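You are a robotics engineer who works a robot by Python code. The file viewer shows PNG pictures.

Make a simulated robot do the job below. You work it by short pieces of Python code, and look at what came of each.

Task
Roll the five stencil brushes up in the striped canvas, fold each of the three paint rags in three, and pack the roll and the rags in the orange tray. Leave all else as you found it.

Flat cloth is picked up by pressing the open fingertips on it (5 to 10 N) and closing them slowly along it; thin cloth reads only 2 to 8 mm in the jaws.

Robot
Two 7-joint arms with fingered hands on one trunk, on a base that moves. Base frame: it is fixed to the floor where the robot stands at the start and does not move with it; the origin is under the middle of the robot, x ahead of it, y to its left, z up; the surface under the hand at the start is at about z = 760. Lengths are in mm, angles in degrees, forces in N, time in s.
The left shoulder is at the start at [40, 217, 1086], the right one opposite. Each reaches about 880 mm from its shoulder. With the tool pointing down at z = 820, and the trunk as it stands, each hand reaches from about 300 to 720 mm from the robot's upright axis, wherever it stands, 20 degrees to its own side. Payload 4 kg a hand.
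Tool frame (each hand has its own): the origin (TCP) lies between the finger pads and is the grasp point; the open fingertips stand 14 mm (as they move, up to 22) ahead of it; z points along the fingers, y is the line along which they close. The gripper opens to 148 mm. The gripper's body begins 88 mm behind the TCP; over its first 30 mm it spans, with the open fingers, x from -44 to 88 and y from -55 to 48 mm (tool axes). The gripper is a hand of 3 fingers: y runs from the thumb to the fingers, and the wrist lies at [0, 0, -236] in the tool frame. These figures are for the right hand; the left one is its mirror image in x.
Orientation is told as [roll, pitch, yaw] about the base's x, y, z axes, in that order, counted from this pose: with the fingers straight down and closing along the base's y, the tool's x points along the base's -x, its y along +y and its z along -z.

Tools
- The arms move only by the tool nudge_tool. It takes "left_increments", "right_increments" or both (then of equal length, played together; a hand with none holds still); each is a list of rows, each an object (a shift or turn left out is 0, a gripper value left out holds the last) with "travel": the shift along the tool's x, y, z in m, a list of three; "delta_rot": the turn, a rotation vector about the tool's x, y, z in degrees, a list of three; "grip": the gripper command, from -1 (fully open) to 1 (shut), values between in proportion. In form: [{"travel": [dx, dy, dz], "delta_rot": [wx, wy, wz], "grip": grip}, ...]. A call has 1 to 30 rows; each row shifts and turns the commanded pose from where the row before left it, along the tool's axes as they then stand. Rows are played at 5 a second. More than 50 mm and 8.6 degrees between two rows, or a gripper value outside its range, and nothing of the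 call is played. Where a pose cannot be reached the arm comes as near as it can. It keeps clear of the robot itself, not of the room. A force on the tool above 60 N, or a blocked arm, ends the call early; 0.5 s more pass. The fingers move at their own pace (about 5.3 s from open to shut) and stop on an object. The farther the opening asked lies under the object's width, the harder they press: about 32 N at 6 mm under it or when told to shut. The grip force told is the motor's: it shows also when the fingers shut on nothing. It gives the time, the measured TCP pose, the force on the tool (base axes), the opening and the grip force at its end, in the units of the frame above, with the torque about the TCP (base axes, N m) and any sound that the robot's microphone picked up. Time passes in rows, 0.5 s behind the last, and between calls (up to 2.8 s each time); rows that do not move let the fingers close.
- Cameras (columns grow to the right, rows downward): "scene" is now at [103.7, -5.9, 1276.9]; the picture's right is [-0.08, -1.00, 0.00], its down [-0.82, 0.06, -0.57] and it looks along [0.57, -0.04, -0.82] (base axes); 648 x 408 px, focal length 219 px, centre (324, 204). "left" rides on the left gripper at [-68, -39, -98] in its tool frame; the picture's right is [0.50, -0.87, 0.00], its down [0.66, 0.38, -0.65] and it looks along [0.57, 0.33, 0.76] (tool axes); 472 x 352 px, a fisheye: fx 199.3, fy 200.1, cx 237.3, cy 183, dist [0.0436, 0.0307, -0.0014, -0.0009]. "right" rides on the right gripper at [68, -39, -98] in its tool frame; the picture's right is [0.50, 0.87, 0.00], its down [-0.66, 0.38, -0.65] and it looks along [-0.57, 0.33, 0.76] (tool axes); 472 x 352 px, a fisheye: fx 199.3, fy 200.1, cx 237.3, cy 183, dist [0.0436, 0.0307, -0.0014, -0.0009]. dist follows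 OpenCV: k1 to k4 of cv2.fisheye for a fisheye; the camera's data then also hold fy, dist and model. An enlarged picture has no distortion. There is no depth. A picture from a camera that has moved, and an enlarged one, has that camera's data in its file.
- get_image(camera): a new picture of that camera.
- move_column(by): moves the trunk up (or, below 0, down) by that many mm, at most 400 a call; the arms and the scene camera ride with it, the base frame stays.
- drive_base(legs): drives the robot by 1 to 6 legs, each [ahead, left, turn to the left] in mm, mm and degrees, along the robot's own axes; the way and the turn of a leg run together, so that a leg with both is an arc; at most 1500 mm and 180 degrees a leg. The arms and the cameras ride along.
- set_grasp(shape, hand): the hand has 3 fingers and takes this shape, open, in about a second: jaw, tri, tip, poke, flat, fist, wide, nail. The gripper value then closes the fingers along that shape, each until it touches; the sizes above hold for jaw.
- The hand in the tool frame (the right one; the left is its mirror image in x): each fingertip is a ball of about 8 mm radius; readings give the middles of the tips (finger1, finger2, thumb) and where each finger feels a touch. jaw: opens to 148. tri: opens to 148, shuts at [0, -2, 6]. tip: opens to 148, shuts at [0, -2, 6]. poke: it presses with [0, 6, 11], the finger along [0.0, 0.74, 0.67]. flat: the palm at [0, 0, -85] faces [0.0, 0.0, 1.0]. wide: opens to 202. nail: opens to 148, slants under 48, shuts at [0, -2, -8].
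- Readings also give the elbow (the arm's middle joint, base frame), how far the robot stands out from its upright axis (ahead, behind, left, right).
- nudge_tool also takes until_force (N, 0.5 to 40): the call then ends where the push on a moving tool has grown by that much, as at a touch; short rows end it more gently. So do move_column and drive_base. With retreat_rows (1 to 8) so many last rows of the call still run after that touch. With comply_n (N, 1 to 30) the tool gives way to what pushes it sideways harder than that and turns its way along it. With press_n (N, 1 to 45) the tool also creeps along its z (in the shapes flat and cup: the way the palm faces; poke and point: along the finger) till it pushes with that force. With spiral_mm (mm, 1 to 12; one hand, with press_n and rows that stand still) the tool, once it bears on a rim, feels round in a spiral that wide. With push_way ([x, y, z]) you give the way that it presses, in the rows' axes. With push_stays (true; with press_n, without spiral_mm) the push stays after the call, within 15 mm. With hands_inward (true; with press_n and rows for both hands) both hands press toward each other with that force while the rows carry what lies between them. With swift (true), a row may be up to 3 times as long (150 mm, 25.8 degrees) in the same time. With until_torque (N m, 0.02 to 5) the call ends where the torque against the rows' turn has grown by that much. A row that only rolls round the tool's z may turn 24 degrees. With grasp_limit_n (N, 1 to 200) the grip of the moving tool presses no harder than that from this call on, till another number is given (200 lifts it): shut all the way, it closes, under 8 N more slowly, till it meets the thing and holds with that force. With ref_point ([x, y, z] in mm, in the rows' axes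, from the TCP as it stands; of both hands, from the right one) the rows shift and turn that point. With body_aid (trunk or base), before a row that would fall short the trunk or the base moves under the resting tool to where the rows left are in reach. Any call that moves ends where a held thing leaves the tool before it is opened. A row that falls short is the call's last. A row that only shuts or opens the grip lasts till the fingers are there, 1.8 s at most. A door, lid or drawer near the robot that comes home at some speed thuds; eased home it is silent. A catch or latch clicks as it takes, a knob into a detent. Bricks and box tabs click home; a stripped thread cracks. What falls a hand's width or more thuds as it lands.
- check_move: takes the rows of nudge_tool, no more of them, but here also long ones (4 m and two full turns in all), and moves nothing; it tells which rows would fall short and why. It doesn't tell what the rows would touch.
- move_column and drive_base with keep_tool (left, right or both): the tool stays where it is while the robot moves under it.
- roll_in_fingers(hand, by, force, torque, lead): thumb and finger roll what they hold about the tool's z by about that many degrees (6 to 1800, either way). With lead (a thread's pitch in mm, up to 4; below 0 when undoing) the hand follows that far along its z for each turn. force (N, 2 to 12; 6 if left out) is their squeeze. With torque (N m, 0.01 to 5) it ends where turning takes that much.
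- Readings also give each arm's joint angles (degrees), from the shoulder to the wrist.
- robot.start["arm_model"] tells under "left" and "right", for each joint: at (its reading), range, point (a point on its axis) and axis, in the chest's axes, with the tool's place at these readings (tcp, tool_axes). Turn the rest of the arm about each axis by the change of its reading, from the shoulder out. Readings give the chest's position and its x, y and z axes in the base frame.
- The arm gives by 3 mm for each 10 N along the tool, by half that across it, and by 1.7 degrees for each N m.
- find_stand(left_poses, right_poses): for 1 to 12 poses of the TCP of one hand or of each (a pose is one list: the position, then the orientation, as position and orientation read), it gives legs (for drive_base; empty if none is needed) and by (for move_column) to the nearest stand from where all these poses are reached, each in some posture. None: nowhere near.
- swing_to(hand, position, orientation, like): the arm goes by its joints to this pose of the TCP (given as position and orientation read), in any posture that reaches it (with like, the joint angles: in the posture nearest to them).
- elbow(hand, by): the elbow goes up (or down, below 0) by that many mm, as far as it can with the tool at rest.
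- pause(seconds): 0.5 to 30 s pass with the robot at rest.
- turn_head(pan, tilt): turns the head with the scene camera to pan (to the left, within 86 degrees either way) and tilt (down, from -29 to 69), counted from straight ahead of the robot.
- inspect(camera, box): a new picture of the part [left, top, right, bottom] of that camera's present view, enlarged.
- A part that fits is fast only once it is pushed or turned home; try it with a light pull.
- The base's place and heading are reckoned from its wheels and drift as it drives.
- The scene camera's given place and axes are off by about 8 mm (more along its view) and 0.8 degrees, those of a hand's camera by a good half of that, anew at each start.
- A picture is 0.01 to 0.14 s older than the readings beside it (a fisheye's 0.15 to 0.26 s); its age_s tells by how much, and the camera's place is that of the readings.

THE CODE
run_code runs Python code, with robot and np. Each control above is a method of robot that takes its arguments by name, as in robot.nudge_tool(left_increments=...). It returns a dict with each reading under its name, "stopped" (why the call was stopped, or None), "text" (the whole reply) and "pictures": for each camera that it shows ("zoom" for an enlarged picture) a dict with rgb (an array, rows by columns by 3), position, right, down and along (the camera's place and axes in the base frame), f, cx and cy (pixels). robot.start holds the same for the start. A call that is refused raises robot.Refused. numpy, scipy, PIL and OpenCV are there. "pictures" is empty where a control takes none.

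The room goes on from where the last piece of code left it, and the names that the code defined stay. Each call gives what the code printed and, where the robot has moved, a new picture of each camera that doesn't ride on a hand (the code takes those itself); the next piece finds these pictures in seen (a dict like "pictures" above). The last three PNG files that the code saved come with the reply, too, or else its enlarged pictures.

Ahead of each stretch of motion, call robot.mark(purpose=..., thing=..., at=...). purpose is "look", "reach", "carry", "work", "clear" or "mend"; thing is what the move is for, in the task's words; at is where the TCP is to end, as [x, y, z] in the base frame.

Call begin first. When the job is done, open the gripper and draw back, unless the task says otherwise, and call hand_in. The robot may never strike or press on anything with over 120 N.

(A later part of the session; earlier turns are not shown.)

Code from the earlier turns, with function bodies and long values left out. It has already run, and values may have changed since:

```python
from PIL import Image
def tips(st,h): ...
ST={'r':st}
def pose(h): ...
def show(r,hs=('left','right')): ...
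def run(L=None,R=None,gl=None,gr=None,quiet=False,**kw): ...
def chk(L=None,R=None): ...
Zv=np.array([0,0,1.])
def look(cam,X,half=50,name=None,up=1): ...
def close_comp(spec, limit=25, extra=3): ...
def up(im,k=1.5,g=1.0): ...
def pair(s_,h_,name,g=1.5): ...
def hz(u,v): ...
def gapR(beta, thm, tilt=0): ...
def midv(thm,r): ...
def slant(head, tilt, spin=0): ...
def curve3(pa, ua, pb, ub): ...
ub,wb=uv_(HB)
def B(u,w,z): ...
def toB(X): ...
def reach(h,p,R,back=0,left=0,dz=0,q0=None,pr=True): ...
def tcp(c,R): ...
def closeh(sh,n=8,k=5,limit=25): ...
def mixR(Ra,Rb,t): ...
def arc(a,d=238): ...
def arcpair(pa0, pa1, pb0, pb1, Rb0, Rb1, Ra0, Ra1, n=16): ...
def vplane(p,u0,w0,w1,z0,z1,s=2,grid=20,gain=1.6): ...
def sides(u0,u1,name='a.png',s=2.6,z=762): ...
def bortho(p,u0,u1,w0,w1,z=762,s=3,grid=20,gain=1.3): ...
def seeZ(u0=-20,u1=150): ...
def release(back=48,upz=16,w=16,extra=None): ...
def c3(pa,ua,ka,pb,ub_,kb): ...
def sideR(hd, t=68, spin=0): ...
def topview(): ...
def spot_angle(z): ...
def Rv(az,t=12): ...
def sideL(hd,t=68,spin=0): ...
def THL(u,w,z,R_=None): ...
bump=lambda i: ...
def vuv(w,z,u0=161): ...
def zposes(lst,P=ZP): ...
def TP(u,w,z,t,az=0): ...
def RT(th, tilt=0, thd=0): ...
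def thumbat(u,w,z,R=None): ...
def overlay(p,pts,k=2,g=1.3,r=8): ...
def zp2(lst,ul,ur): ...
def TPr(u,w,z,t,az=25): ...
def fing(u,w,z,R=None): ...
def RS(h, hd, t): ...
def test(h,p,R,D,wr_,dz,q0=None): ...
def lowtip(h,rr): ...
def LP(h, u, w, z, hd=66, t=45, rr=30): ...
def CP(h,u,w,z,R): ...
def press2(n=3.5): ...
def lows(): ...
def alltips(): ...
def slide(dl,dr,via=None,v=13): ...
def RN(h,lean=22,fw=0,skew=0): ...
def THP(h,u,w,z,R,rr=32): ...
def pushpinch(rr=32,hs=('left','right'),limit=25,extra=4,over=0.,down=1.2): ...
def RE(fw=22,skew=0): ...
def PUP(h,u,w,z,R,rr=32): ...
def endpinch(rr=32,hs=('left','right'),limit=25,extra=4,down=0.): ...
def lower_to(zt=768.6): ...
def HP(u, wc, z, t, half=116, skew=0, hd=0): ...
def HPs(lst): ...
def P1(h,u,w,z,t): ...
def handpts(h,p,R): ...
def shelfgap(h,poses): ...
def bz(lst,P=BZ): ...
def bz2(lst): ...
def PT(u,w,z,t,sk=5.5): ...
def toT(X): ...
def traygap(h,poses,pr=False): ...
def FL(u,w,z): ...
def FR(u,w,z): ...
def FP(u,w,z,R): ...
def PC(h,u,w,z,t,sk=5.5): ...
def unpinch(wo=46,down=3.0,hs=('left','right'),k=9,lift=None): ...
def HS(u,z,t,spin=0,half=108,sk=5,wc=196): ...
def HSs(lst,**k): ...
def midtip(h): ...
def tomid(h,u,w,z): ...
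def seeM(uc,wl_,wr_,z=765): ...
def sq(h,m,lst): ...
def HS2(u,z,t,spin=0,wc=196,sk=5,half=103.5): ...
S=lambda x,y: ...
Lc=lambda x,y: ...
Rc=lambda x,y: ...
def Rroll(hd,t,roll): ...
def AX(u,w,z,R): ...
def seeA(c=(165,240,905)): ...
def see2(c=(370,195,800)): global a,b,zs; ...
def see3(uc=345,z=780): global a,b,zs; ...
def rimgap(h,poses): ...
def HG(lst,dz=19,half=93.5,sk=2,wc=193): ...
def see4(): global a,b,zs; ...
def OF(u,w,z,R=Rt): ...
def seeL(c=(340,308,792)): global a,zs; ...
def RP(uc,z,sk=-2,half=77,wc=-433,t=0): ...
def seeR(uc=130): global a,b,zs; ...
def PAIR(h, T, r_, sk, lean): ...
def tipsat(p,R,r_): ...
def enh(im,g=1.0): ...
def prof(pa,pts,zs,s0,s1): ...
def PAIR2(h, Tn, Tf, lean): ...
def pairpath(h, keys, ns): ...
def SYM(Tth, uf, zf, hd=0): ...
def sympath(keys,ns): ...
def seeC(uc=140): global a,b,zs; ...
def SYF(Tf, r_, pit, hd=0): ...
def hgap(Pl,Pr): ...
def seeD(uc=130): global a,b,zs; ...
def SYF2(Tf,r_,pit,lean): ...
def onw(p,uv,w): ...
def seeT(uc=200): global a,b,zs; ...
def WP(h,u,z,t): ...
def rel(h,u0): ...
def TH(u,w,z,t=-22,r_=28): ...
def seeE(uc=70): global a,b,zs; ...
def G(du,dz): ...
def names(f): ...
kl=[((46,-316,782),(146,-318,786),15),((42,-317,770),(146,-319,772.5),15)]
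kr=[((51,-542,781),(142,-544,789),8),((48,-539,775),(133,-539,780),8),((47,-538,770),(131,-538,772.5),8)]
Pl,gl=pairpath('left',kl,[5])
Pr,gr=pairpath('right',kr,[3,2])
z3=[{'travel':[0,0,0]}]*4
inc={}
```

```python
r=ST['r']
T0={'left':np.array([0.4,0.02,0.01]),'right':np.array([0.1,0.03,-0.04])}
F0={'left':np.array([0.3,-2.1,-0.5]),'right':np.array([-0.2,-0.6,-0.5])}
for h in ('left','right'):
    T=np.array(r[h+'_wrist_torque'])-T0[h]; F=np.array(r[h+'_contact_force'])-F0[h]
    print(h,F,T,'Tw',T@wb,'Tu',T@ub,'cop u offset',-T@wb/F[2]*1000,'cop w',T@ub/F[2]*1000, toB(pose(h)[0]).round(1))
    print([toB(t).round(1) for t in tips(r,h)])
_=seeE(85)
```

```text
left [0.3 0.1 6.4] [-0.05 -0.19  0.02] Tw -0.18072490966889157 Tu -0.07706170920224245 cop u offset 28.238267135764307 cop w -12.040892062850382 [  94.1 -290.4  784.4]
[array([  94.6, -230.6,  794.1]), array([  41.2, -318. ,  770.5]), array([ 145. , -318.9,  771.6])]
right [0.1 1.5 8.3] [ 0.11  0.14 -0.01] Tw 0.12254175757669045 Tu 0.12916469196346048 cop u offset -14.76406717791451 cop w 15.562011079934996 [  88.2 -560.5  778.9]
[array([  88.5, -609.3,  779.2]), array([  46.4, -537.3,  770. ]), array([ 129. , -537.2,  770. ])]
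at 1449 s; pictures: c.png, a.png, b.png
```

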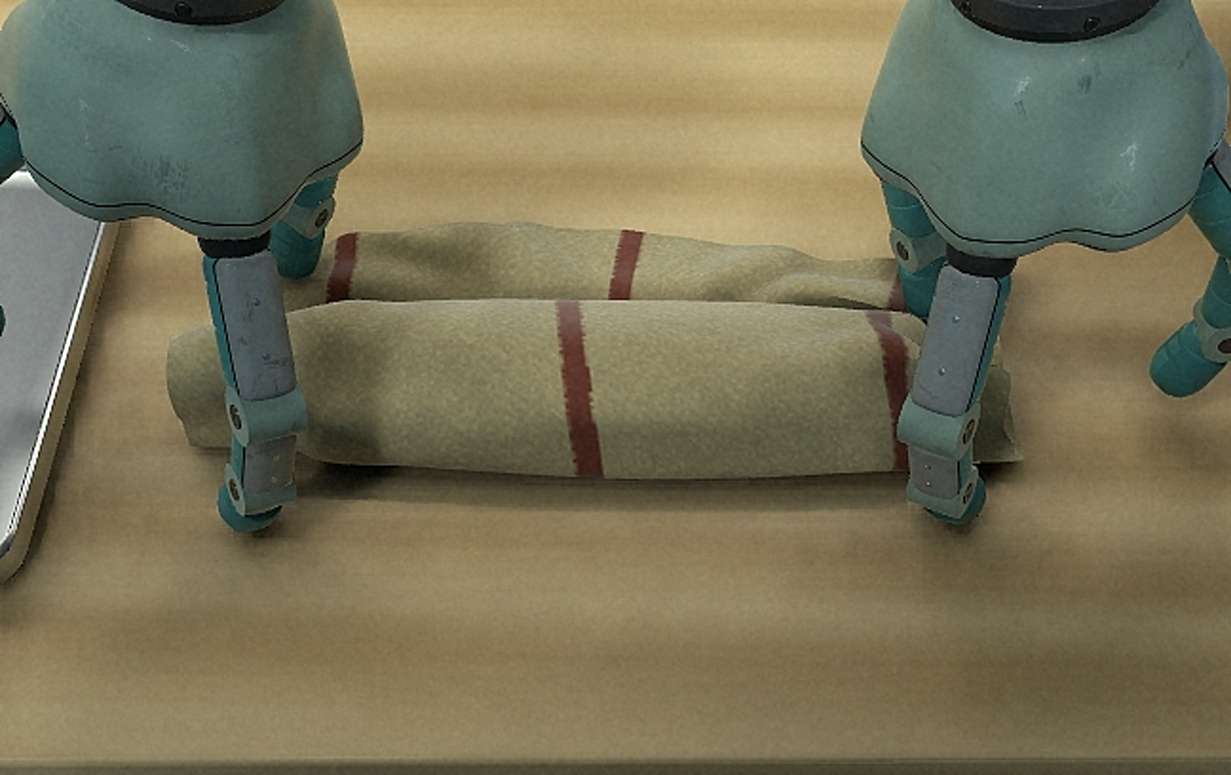

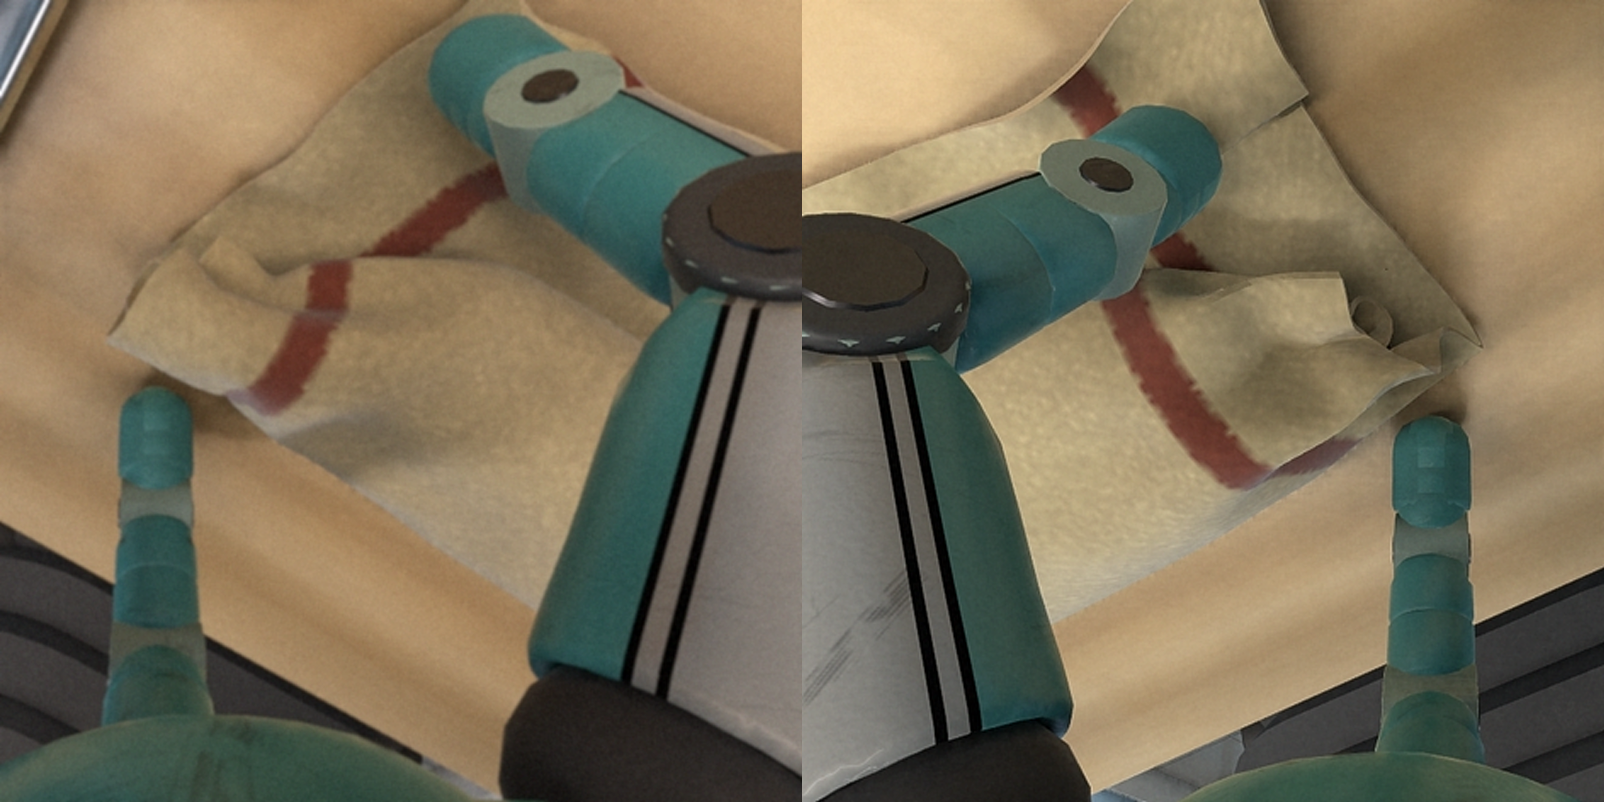

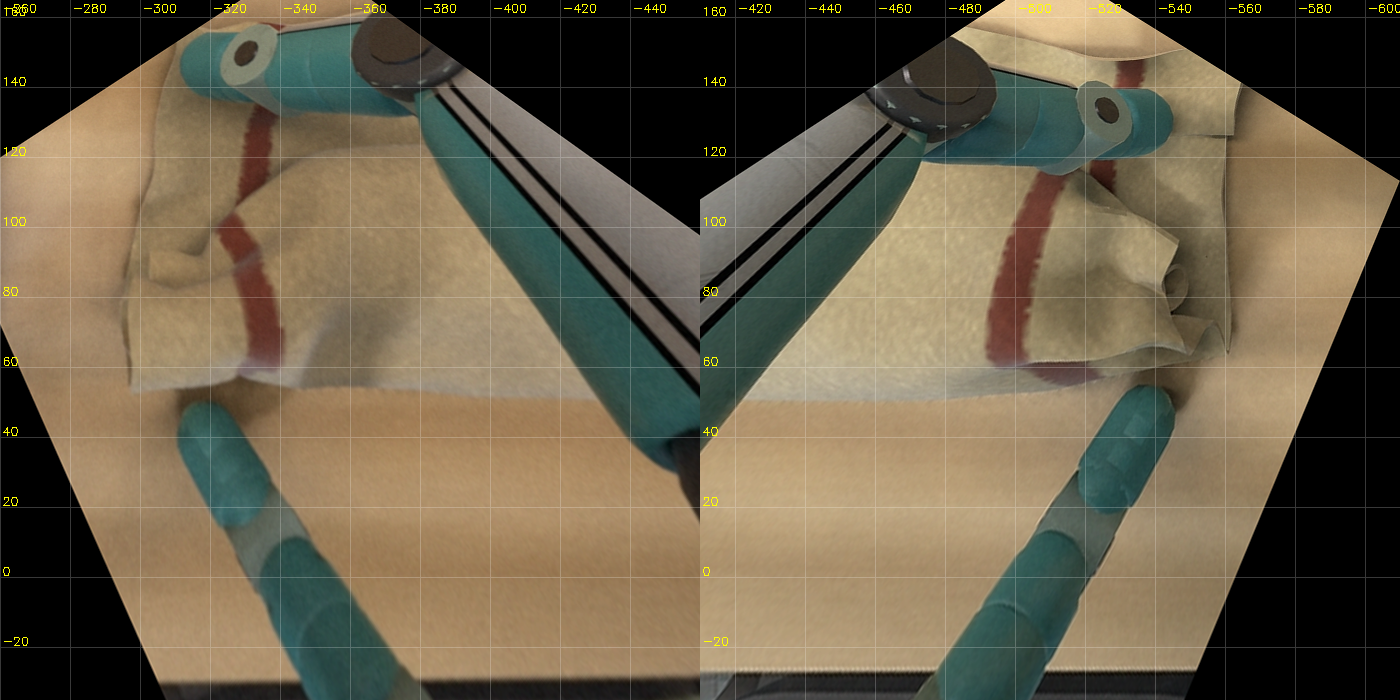

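```python
robot.mark(purpose='reach',thing='the roll of striped canvas with the stencil brushes',at=[float(x) for x in B(93,-318,777)])
close_comp({'left':((0.433,-0.25),60),'right':((-0.433,-0.25),48)})
alltips()
_=seeE(85)
```

```text
left [435.6, -60.2, 777.9] [7.6, -12.9, 66.7] F [1.0, -1.9, 6.2] w 5.6 gf 25.3 tips [[-8.0, 0.1, 6.6], [6.7, 5.2, 5.9], [-0.2, -12.2, 4.3]]
right [463.1, -282.0, 776.5] [3.9, 7.0, 128.7] F [-1.2, -0.5, 8.9] w 0.0 gf 24.6 tips [[7.2, 5.0, 7.1], [-8.9, 7.5, 6.1], [-0.1, -7.5, 6.4]]
 t 1453.9 stopped None {'left_mean force': [1.41, -1.68, 6.28], 'right_mean force': [-3.14, 0.01, 9.36], "left joints allow a turn about the tool's z of": [190.0, -190.0], "right joints allow a turn about the tool's z of": [180.0, -190.0]}
left [[98.0, -308.0, 773.0], [86.0, -318.0, 771.0], [104.0, -321.0, 772.0]]
right [[88.0, -549.0, 771.0], [78.0, -537.0, 770.0], [95.0, -537.0, 770.0]]
at 1458 s; pictures: scene, c.png, a.png, b.png
```

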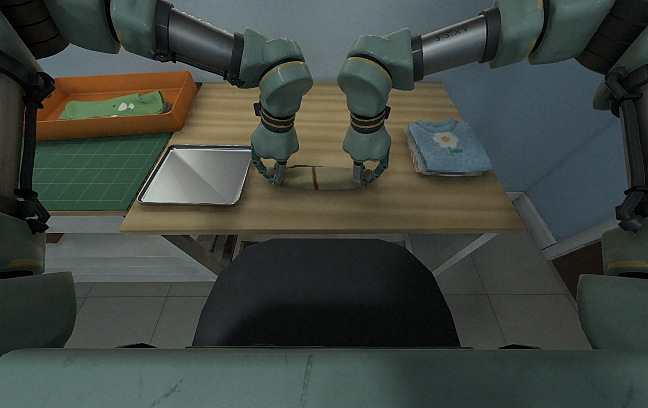

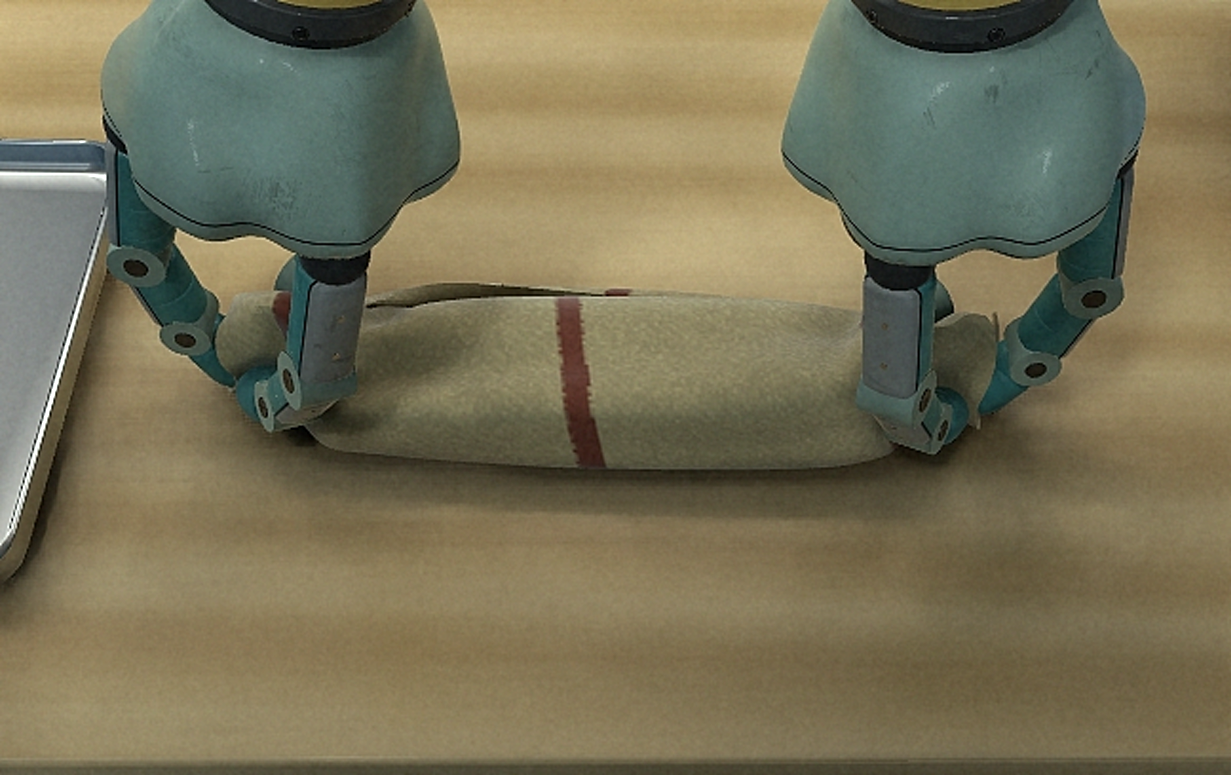

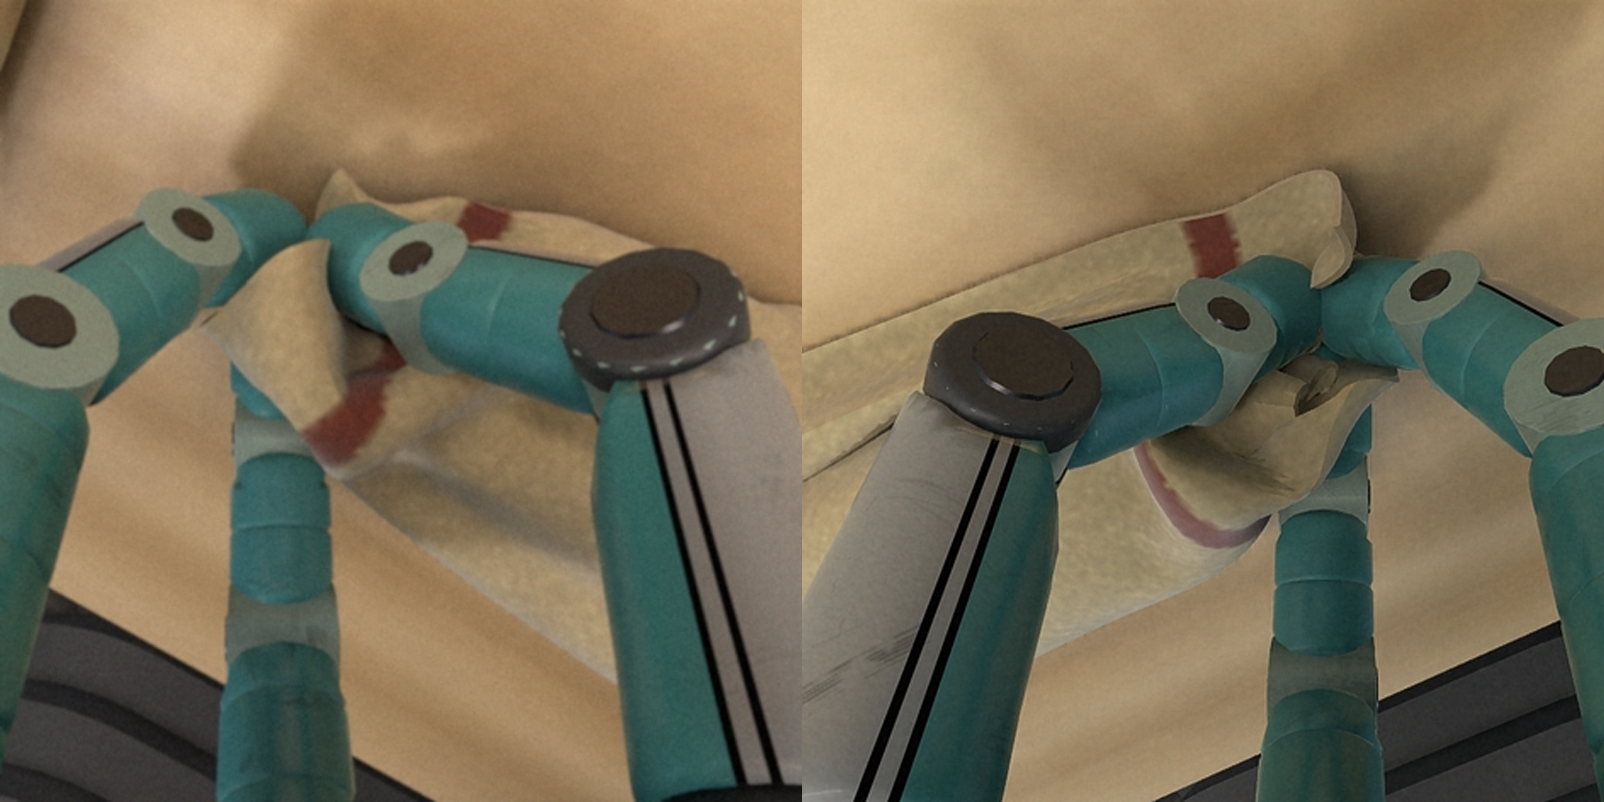

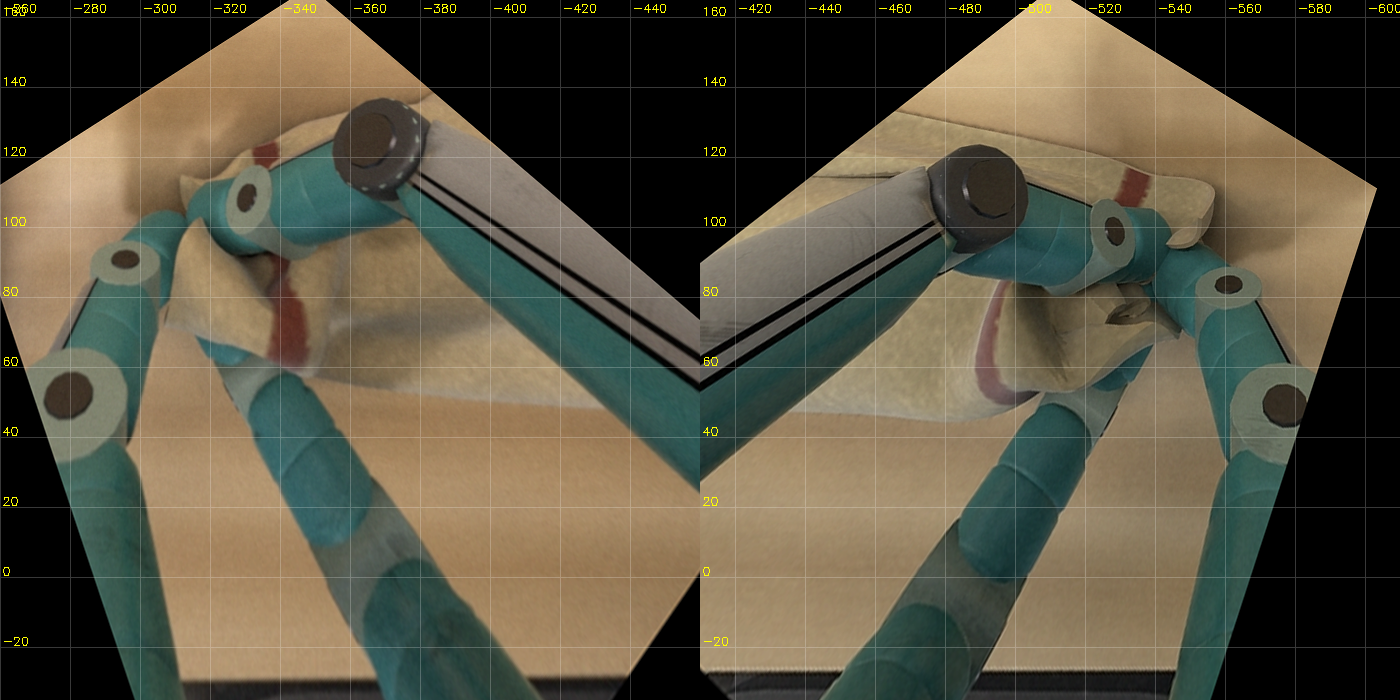

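```python
robot.mark(purpose='carry',thing='the roll of striped canvas with the stencil brushes',at=[float(x) for x in pose('left')[0]+35*Zv])
pl,Rl=pose('left'); pr,Rr=pose('right')
dz=[2,5,10,16,22,28,33,36]
Pl=[(pl+Zv*d-wb*min(2,d/8),Rl) for d in dz]; Pr=[(pr+Zv*d+wb*min(2,d/8),Rr) for d in dz]
run(Pl,Pr)
alltips()
_=seeE(85)
```

```text
left [436.1, -62.0, 811.2] [7.9, -12.9, 66.6] F [0.3, -1.9, -1.5] w 4.8 gf 11.2 tips [[-8.0, 0.1, 6.6], [6.7, 5.2, 5.9], [-0.9, -13.4, 4.3]]
right [463.2, -280.8, 808.8] [4.1, 7.1, 128.7] F [-0.3, -0.7, -1.6] w 0.2 gf 11.3 tips [[7.2, 5.0, 7.1], [-9.9, 5.8, 5.9], [0.2, -7.6, 6.0]]
 t 1461.1 stopped None {"left joints allow a turn about the tool's z of": [180.0, -160.0], "right joints allow a turn about the tool's z of": [190.0, -190.0]}
left [[98.0, -310.0, 807.0], [86.0, -319.0, 805.0], [106.0, -323.0, 805.0]]
right [[88.0, -548.0, 803.0], [79.0, -534.0, 802.0], [96.0, -536.0, 802.0]]
at 1465 s; pictures: scene, c.png, a.png, b.png
```

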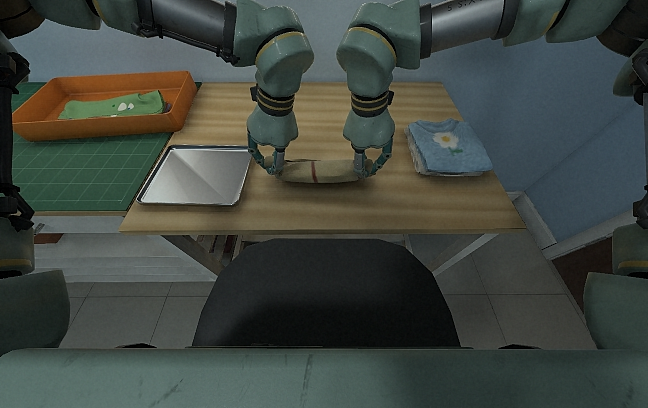

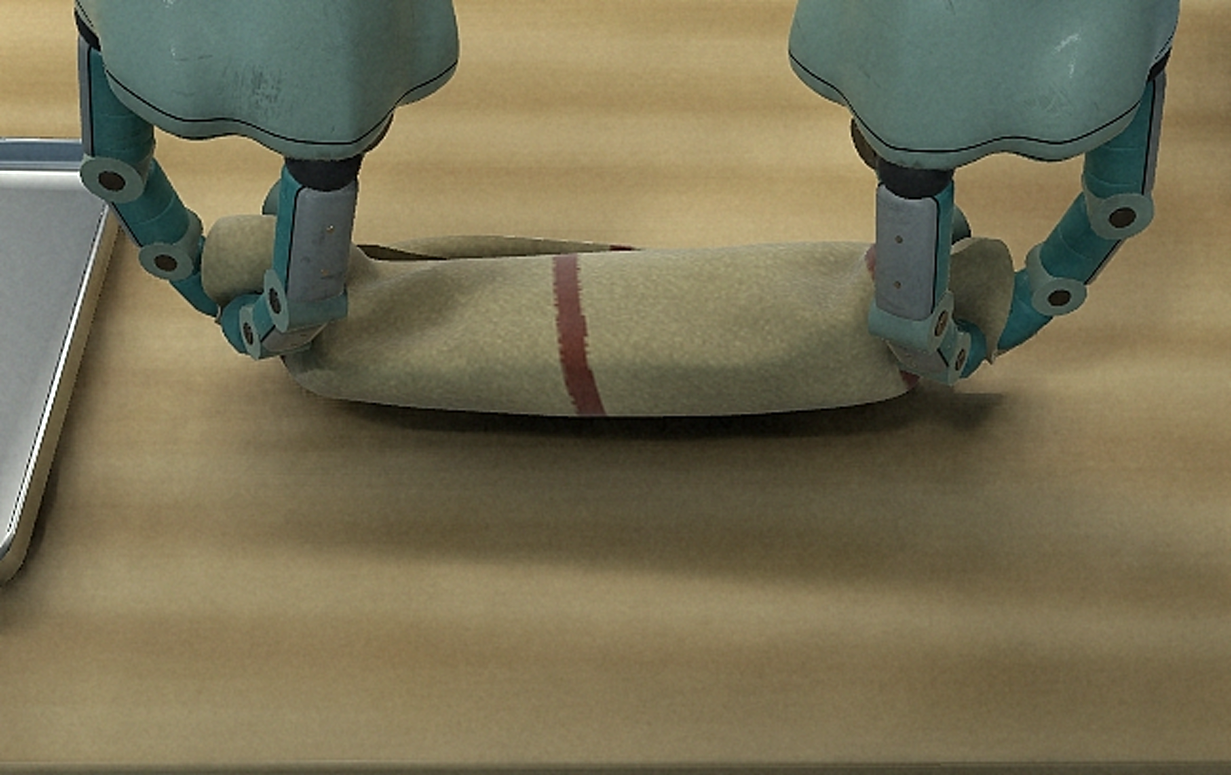

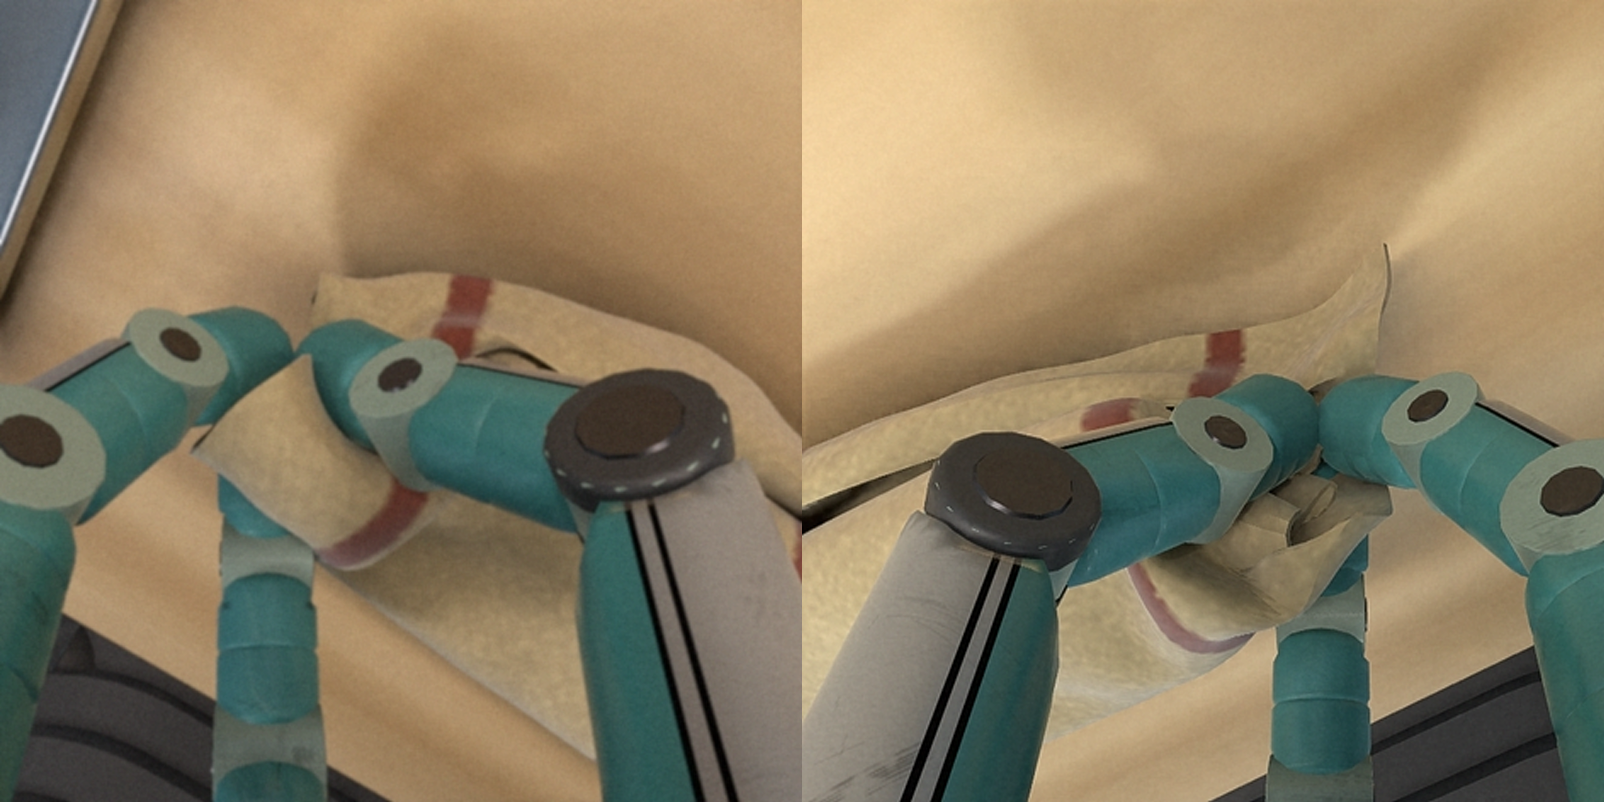

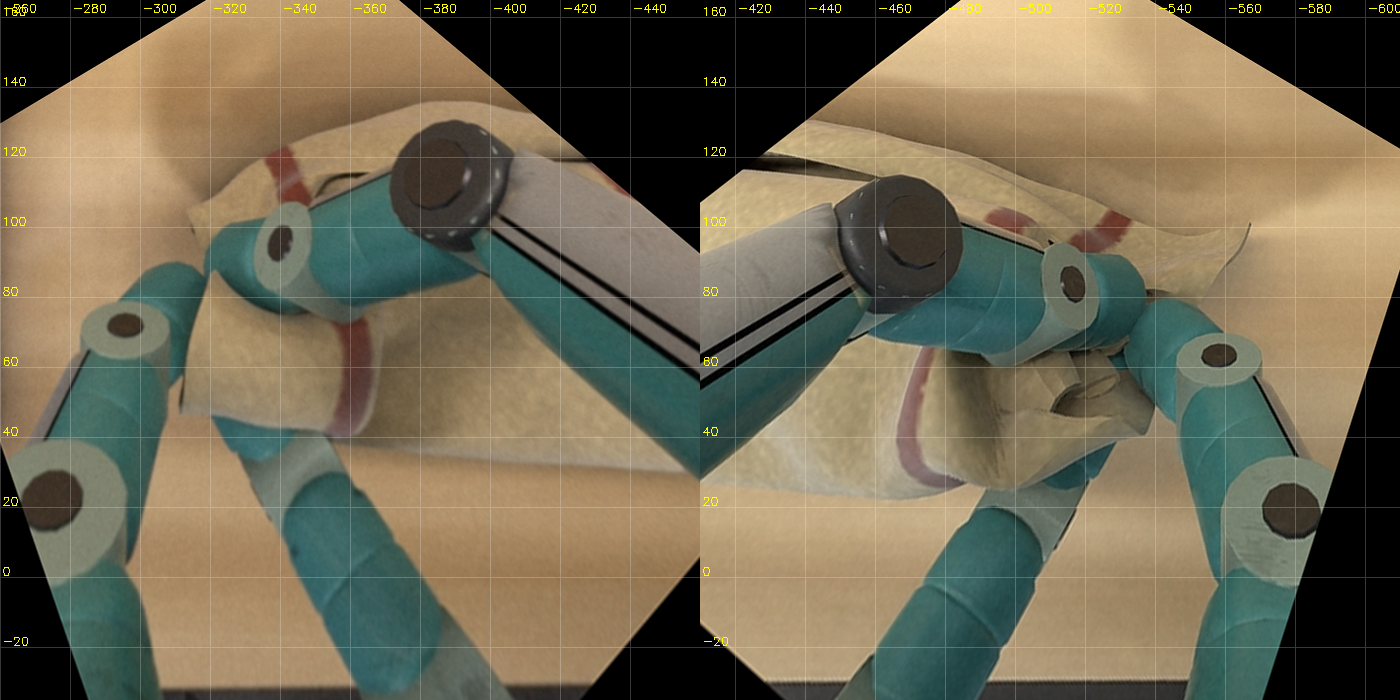

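```python
a=robot.get_image(camera='left')['pictures']['left']; b=robot.get_image(camera='right')['pictures']['right']
Image.fromarray(np.hstack([up(a['rgb'],1.8,1.3),up(b['rgb'],1.8,1.3)])).save('a.png')
a2=look('left',B(110,-470,785),70); b2=look('right',B(110,-390,785),70)
Image.fromarray(np.hstack([up(a2['rgb'],1.7,1.4),up(b2['rgb'],1.7,1.4)])).save('b.png')
```

```text
at 1469 s; pictures: a.png, b.png
```

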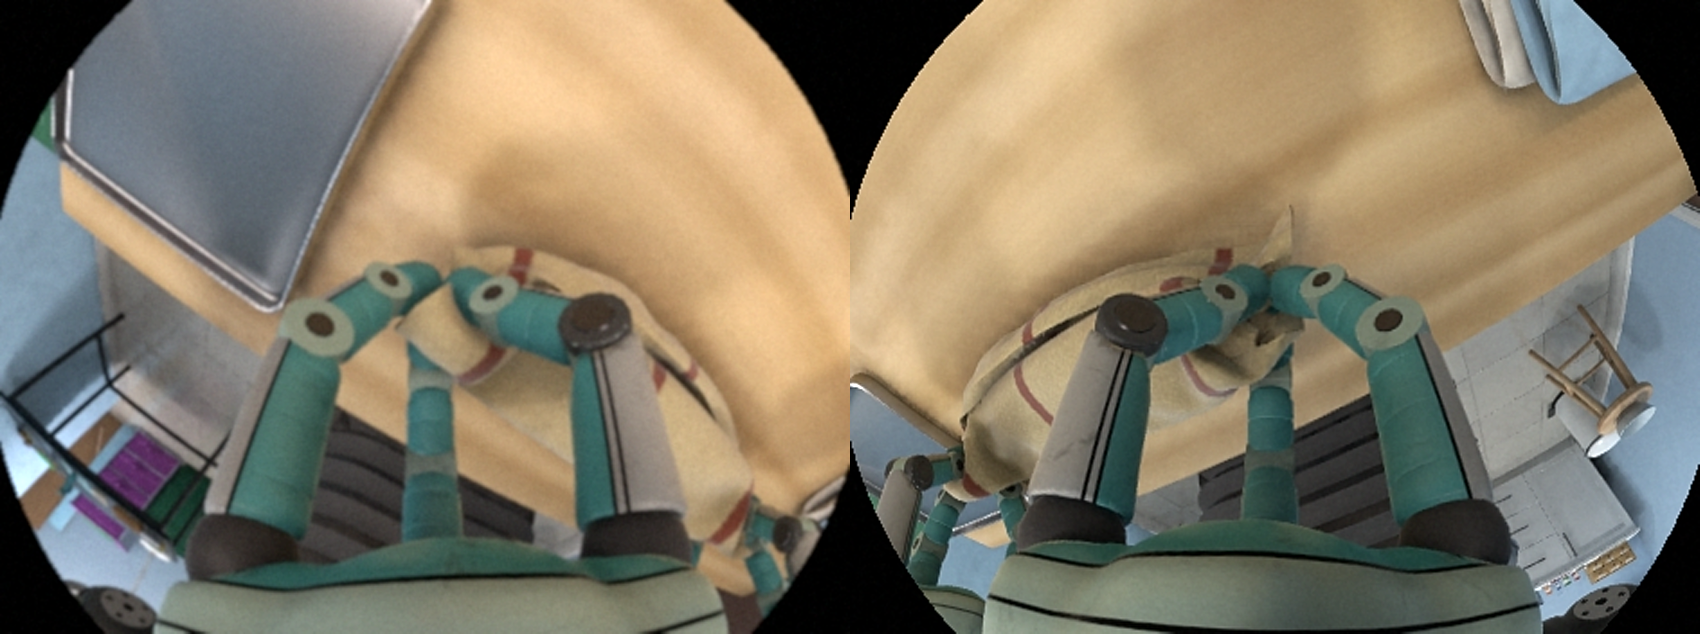

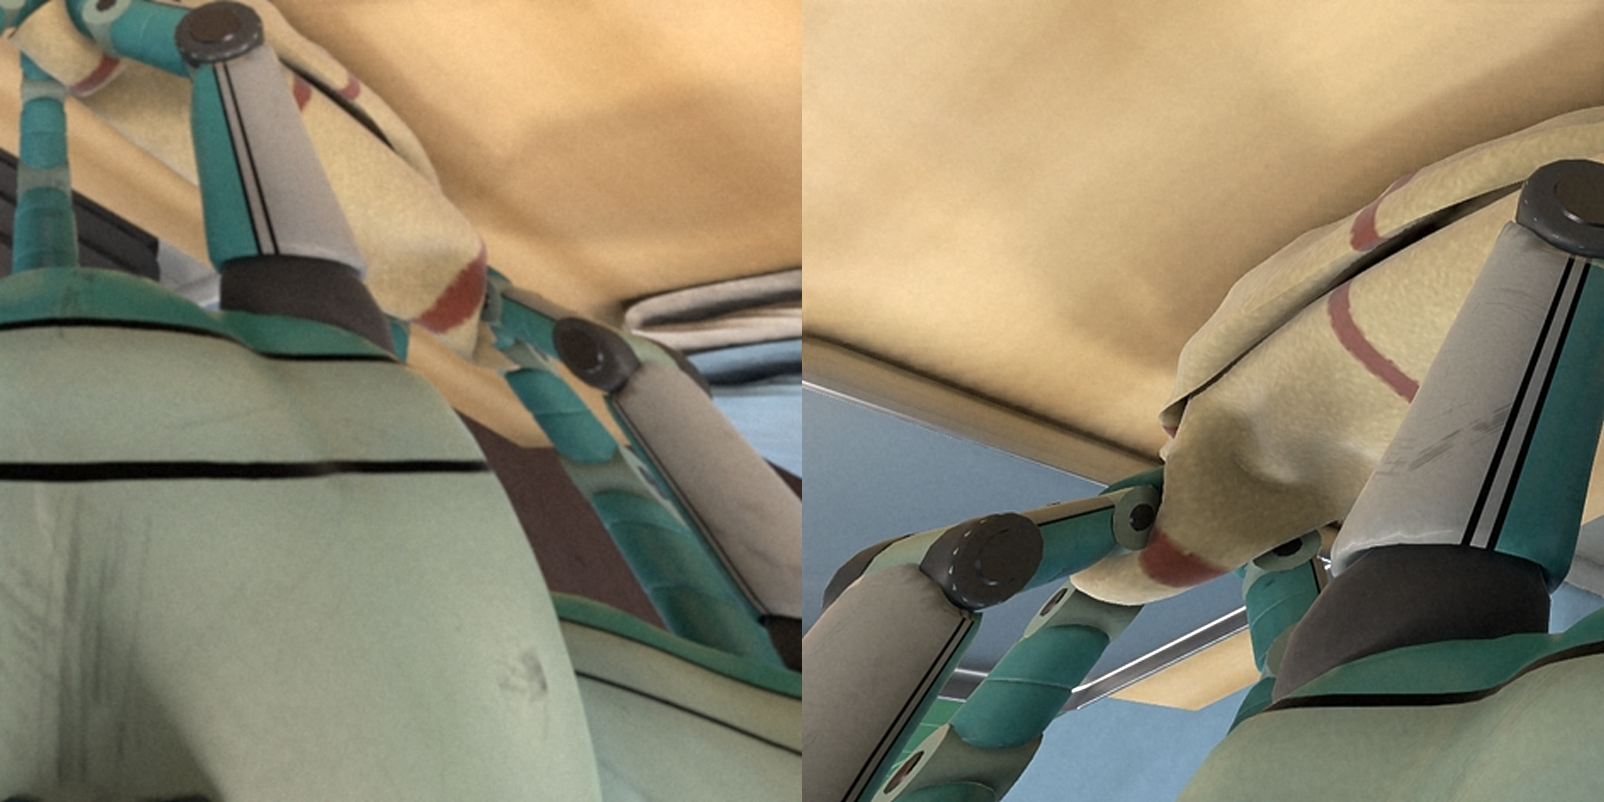

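```python
pl,Rl=pose('left'); pr,Rr=pose('right')
robot.mark(purpose='carry',thing='the roll of striped canvas with the stencil brushes',at=[float(x) for x in pl+75*Zv])
dz=[3,10,20,32,44,56,66,72,75]
Pl=[(pl+Zv*d,Rl) for d in dz]; Pr=[(pr+Zv*(d*77/75),Rr) for d in dz]
run(Pl,Pr)
alltips()
zs=look('scene',B(90,-428,860),60)
Image.fromarray(up(zs['rgb'],1.9,1.4)).save('c.png')
a2=look('left',B(100,-340,865),110); b2=look('right',B(100,-500,865),110)
Image.fromarray(np.hstack([up(a2['rgb'],1.7,1.3),up(b2['rgb'],1.7,1.3)])).save('a.png')
```

```text
left [436.8, -61.9, 885.9] [7.9, -12.9, 66.6] F [0.1, -1.8, -2.0] w 4.8 gf 11.3 tips [[-8.0, 0.1, 6.6], [6.7, 5.2, 5.9], [-0.9, -13.4, 4.3]]
right [463.2, -281.0, 885.6] [4.1, 7.1, 128.7] F [0.0, 0.4, -2.4] w 0.2 gf 10.7 tips [[6.0, 4.8, 7.9], [-9.9, 5.8, 5.9], [0.2, -7.6, 6.0]]
 t 1471.5 stopped None {"left joints allow a turn about the tool's z of": [170.0, -190.0], "right joints allow a turn about the tool's z of": [160.0, -180.0]}
left [[99.0, -310.0, 881.0], [87.0, -319.0, 879.0], [107.0, -323.0, 880.0]]
right [[88.0, -547.0, 879.0], [79.0, -534.0, 879.0], [96.0, -536.0, 879.0]]
at 1472 s; pictures: scene, c.png, a.png
```

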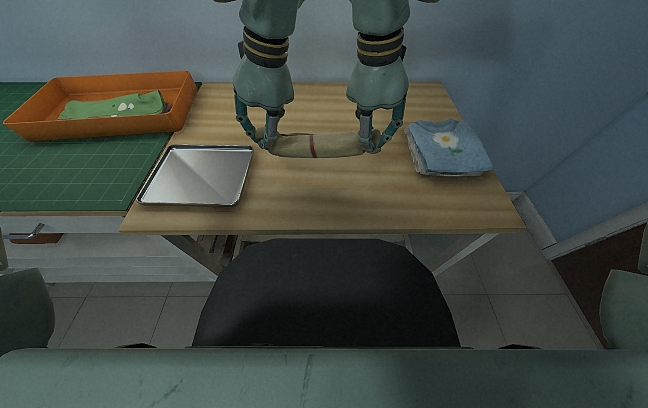

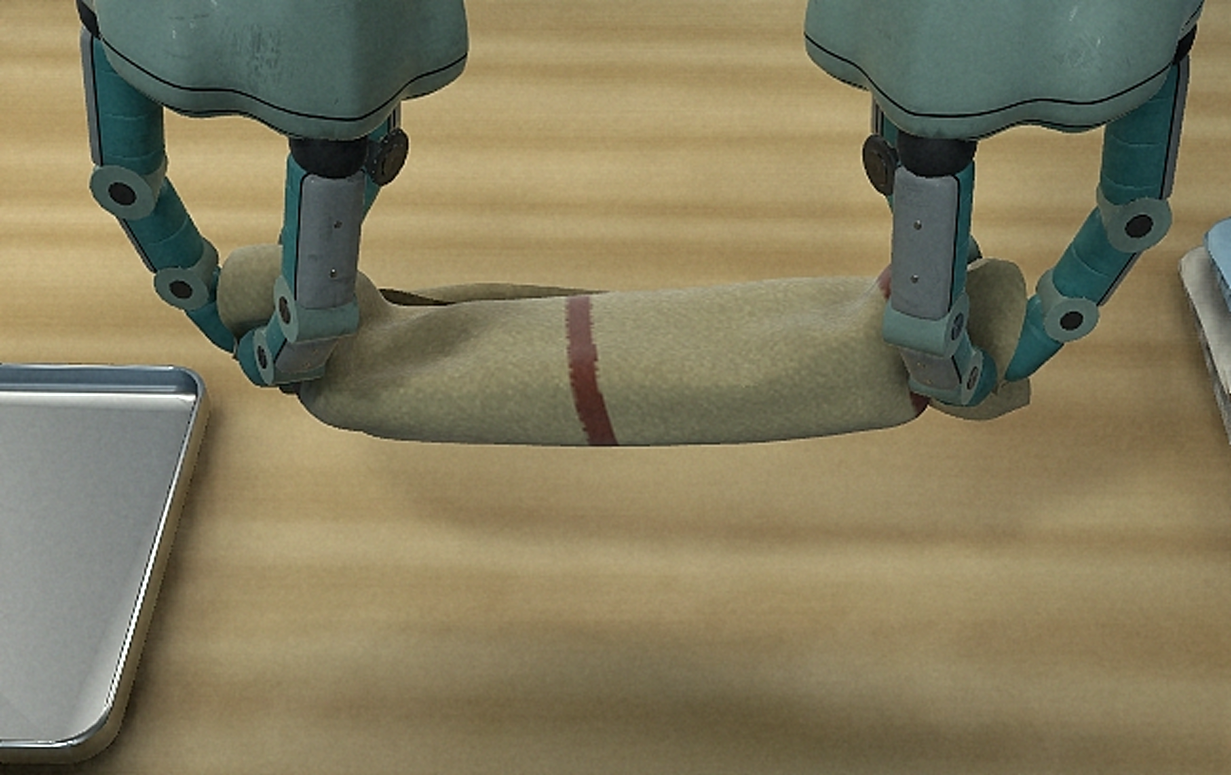

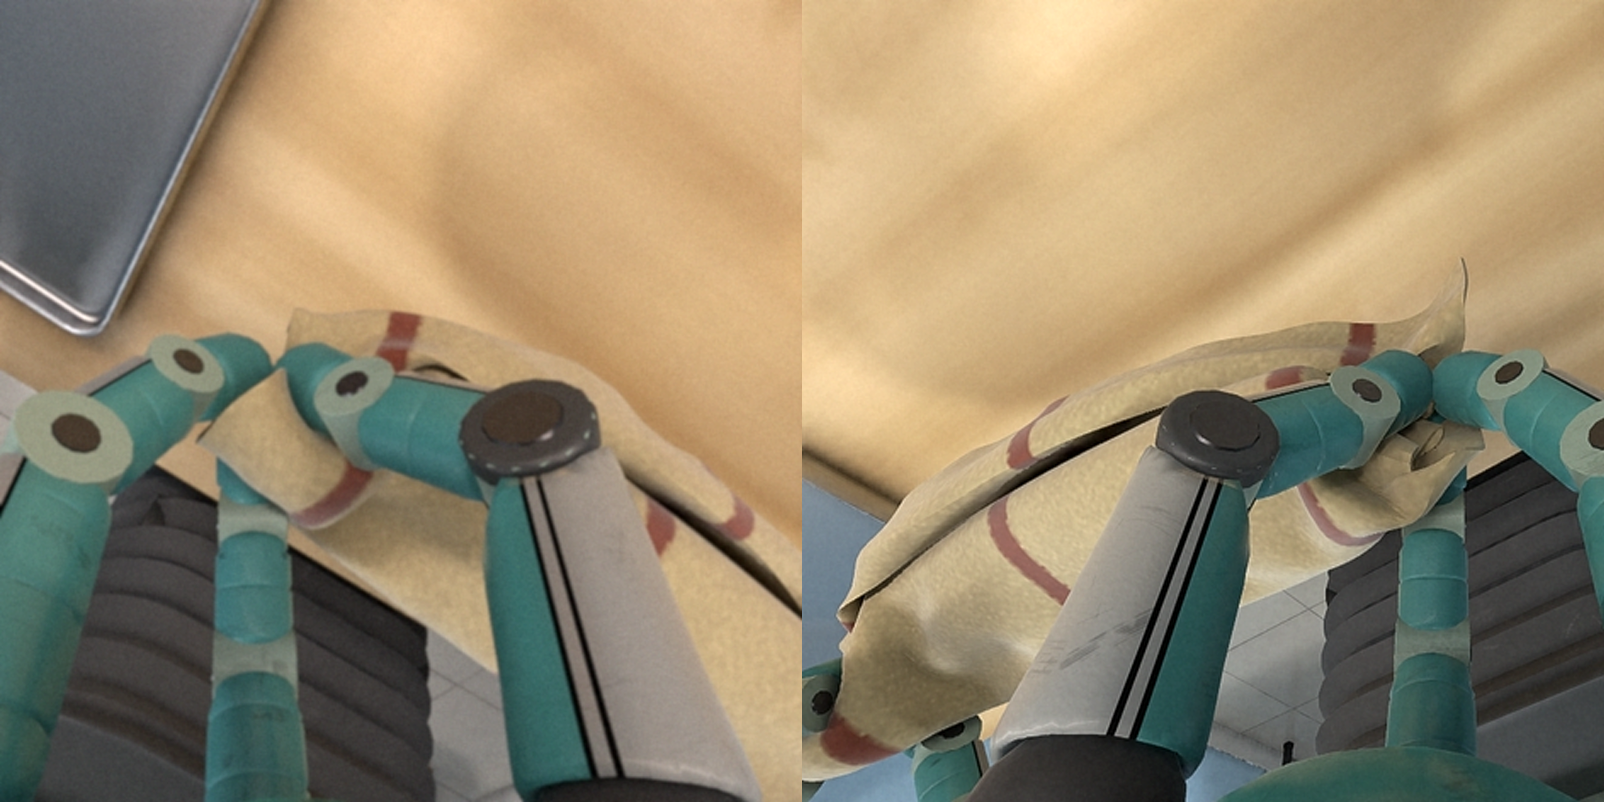

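```python
pl,Rl=pose('left')
robot.mark(purpose='carry',thing='the roll of striped canvas with the stencil brushes',at=[float(x) for x in pl+np.array([-62,638,0])])
ST['r']=robot.drive_base(legs=[[0,510,0],[28,131,0]]); show(ST['r']); alltips()
print([l for l in ST['r']['text'].split('\n') if 'robot x' in l or 'chest' in l or 'sound' in l])
zs=look('scene',B(300,195,800),110)
Image.fromarray(up(zs['rgb'],1.9,1.4)).save('c.png')
```

```text
left [367.5, 575.4, 885.8] [7.9, -12.9, 66.7] F [0.9, -2.4, -1.2] w 4.8 gf 11.6 tips [[-8.0, 0.1, 6.6], [6.7, 5.2, 5.9], [-0.9, -13.4, 4.3]]
right [394.3, 356.3, 885.4] [4.1, 7.1, 128.8] F [-0.2, -0.7, -1.3] w 0.2 gf 11.0 tips [[6.0, 4.8, 7.9], [-9.9, 5.8, 5.9], [0.2, -7.6, 6.0]]
 t 1515.2 stopped None 
left [[123.0, 331.0, 881.0], [111.0, 321.0, 879.0], [131.0, 318.0, 880.0]]
right [[112.0, 93.0, 879.0], [103.0, 107.0, 879.0], [120.0, 105.0, 879.0]]
['robot x, y, heading: [-62.4, 383.4, 8.5]', 'chest position: [-57.7, 383.7, 985.5]', 'chest axes: [[0.9889, 0.1488, -0.0049], [-0.1488, 0.9889, 0.0001], [0.0048, 0.0006, 1.0]]']
at 1516 s; pictures: scene, c.png
```

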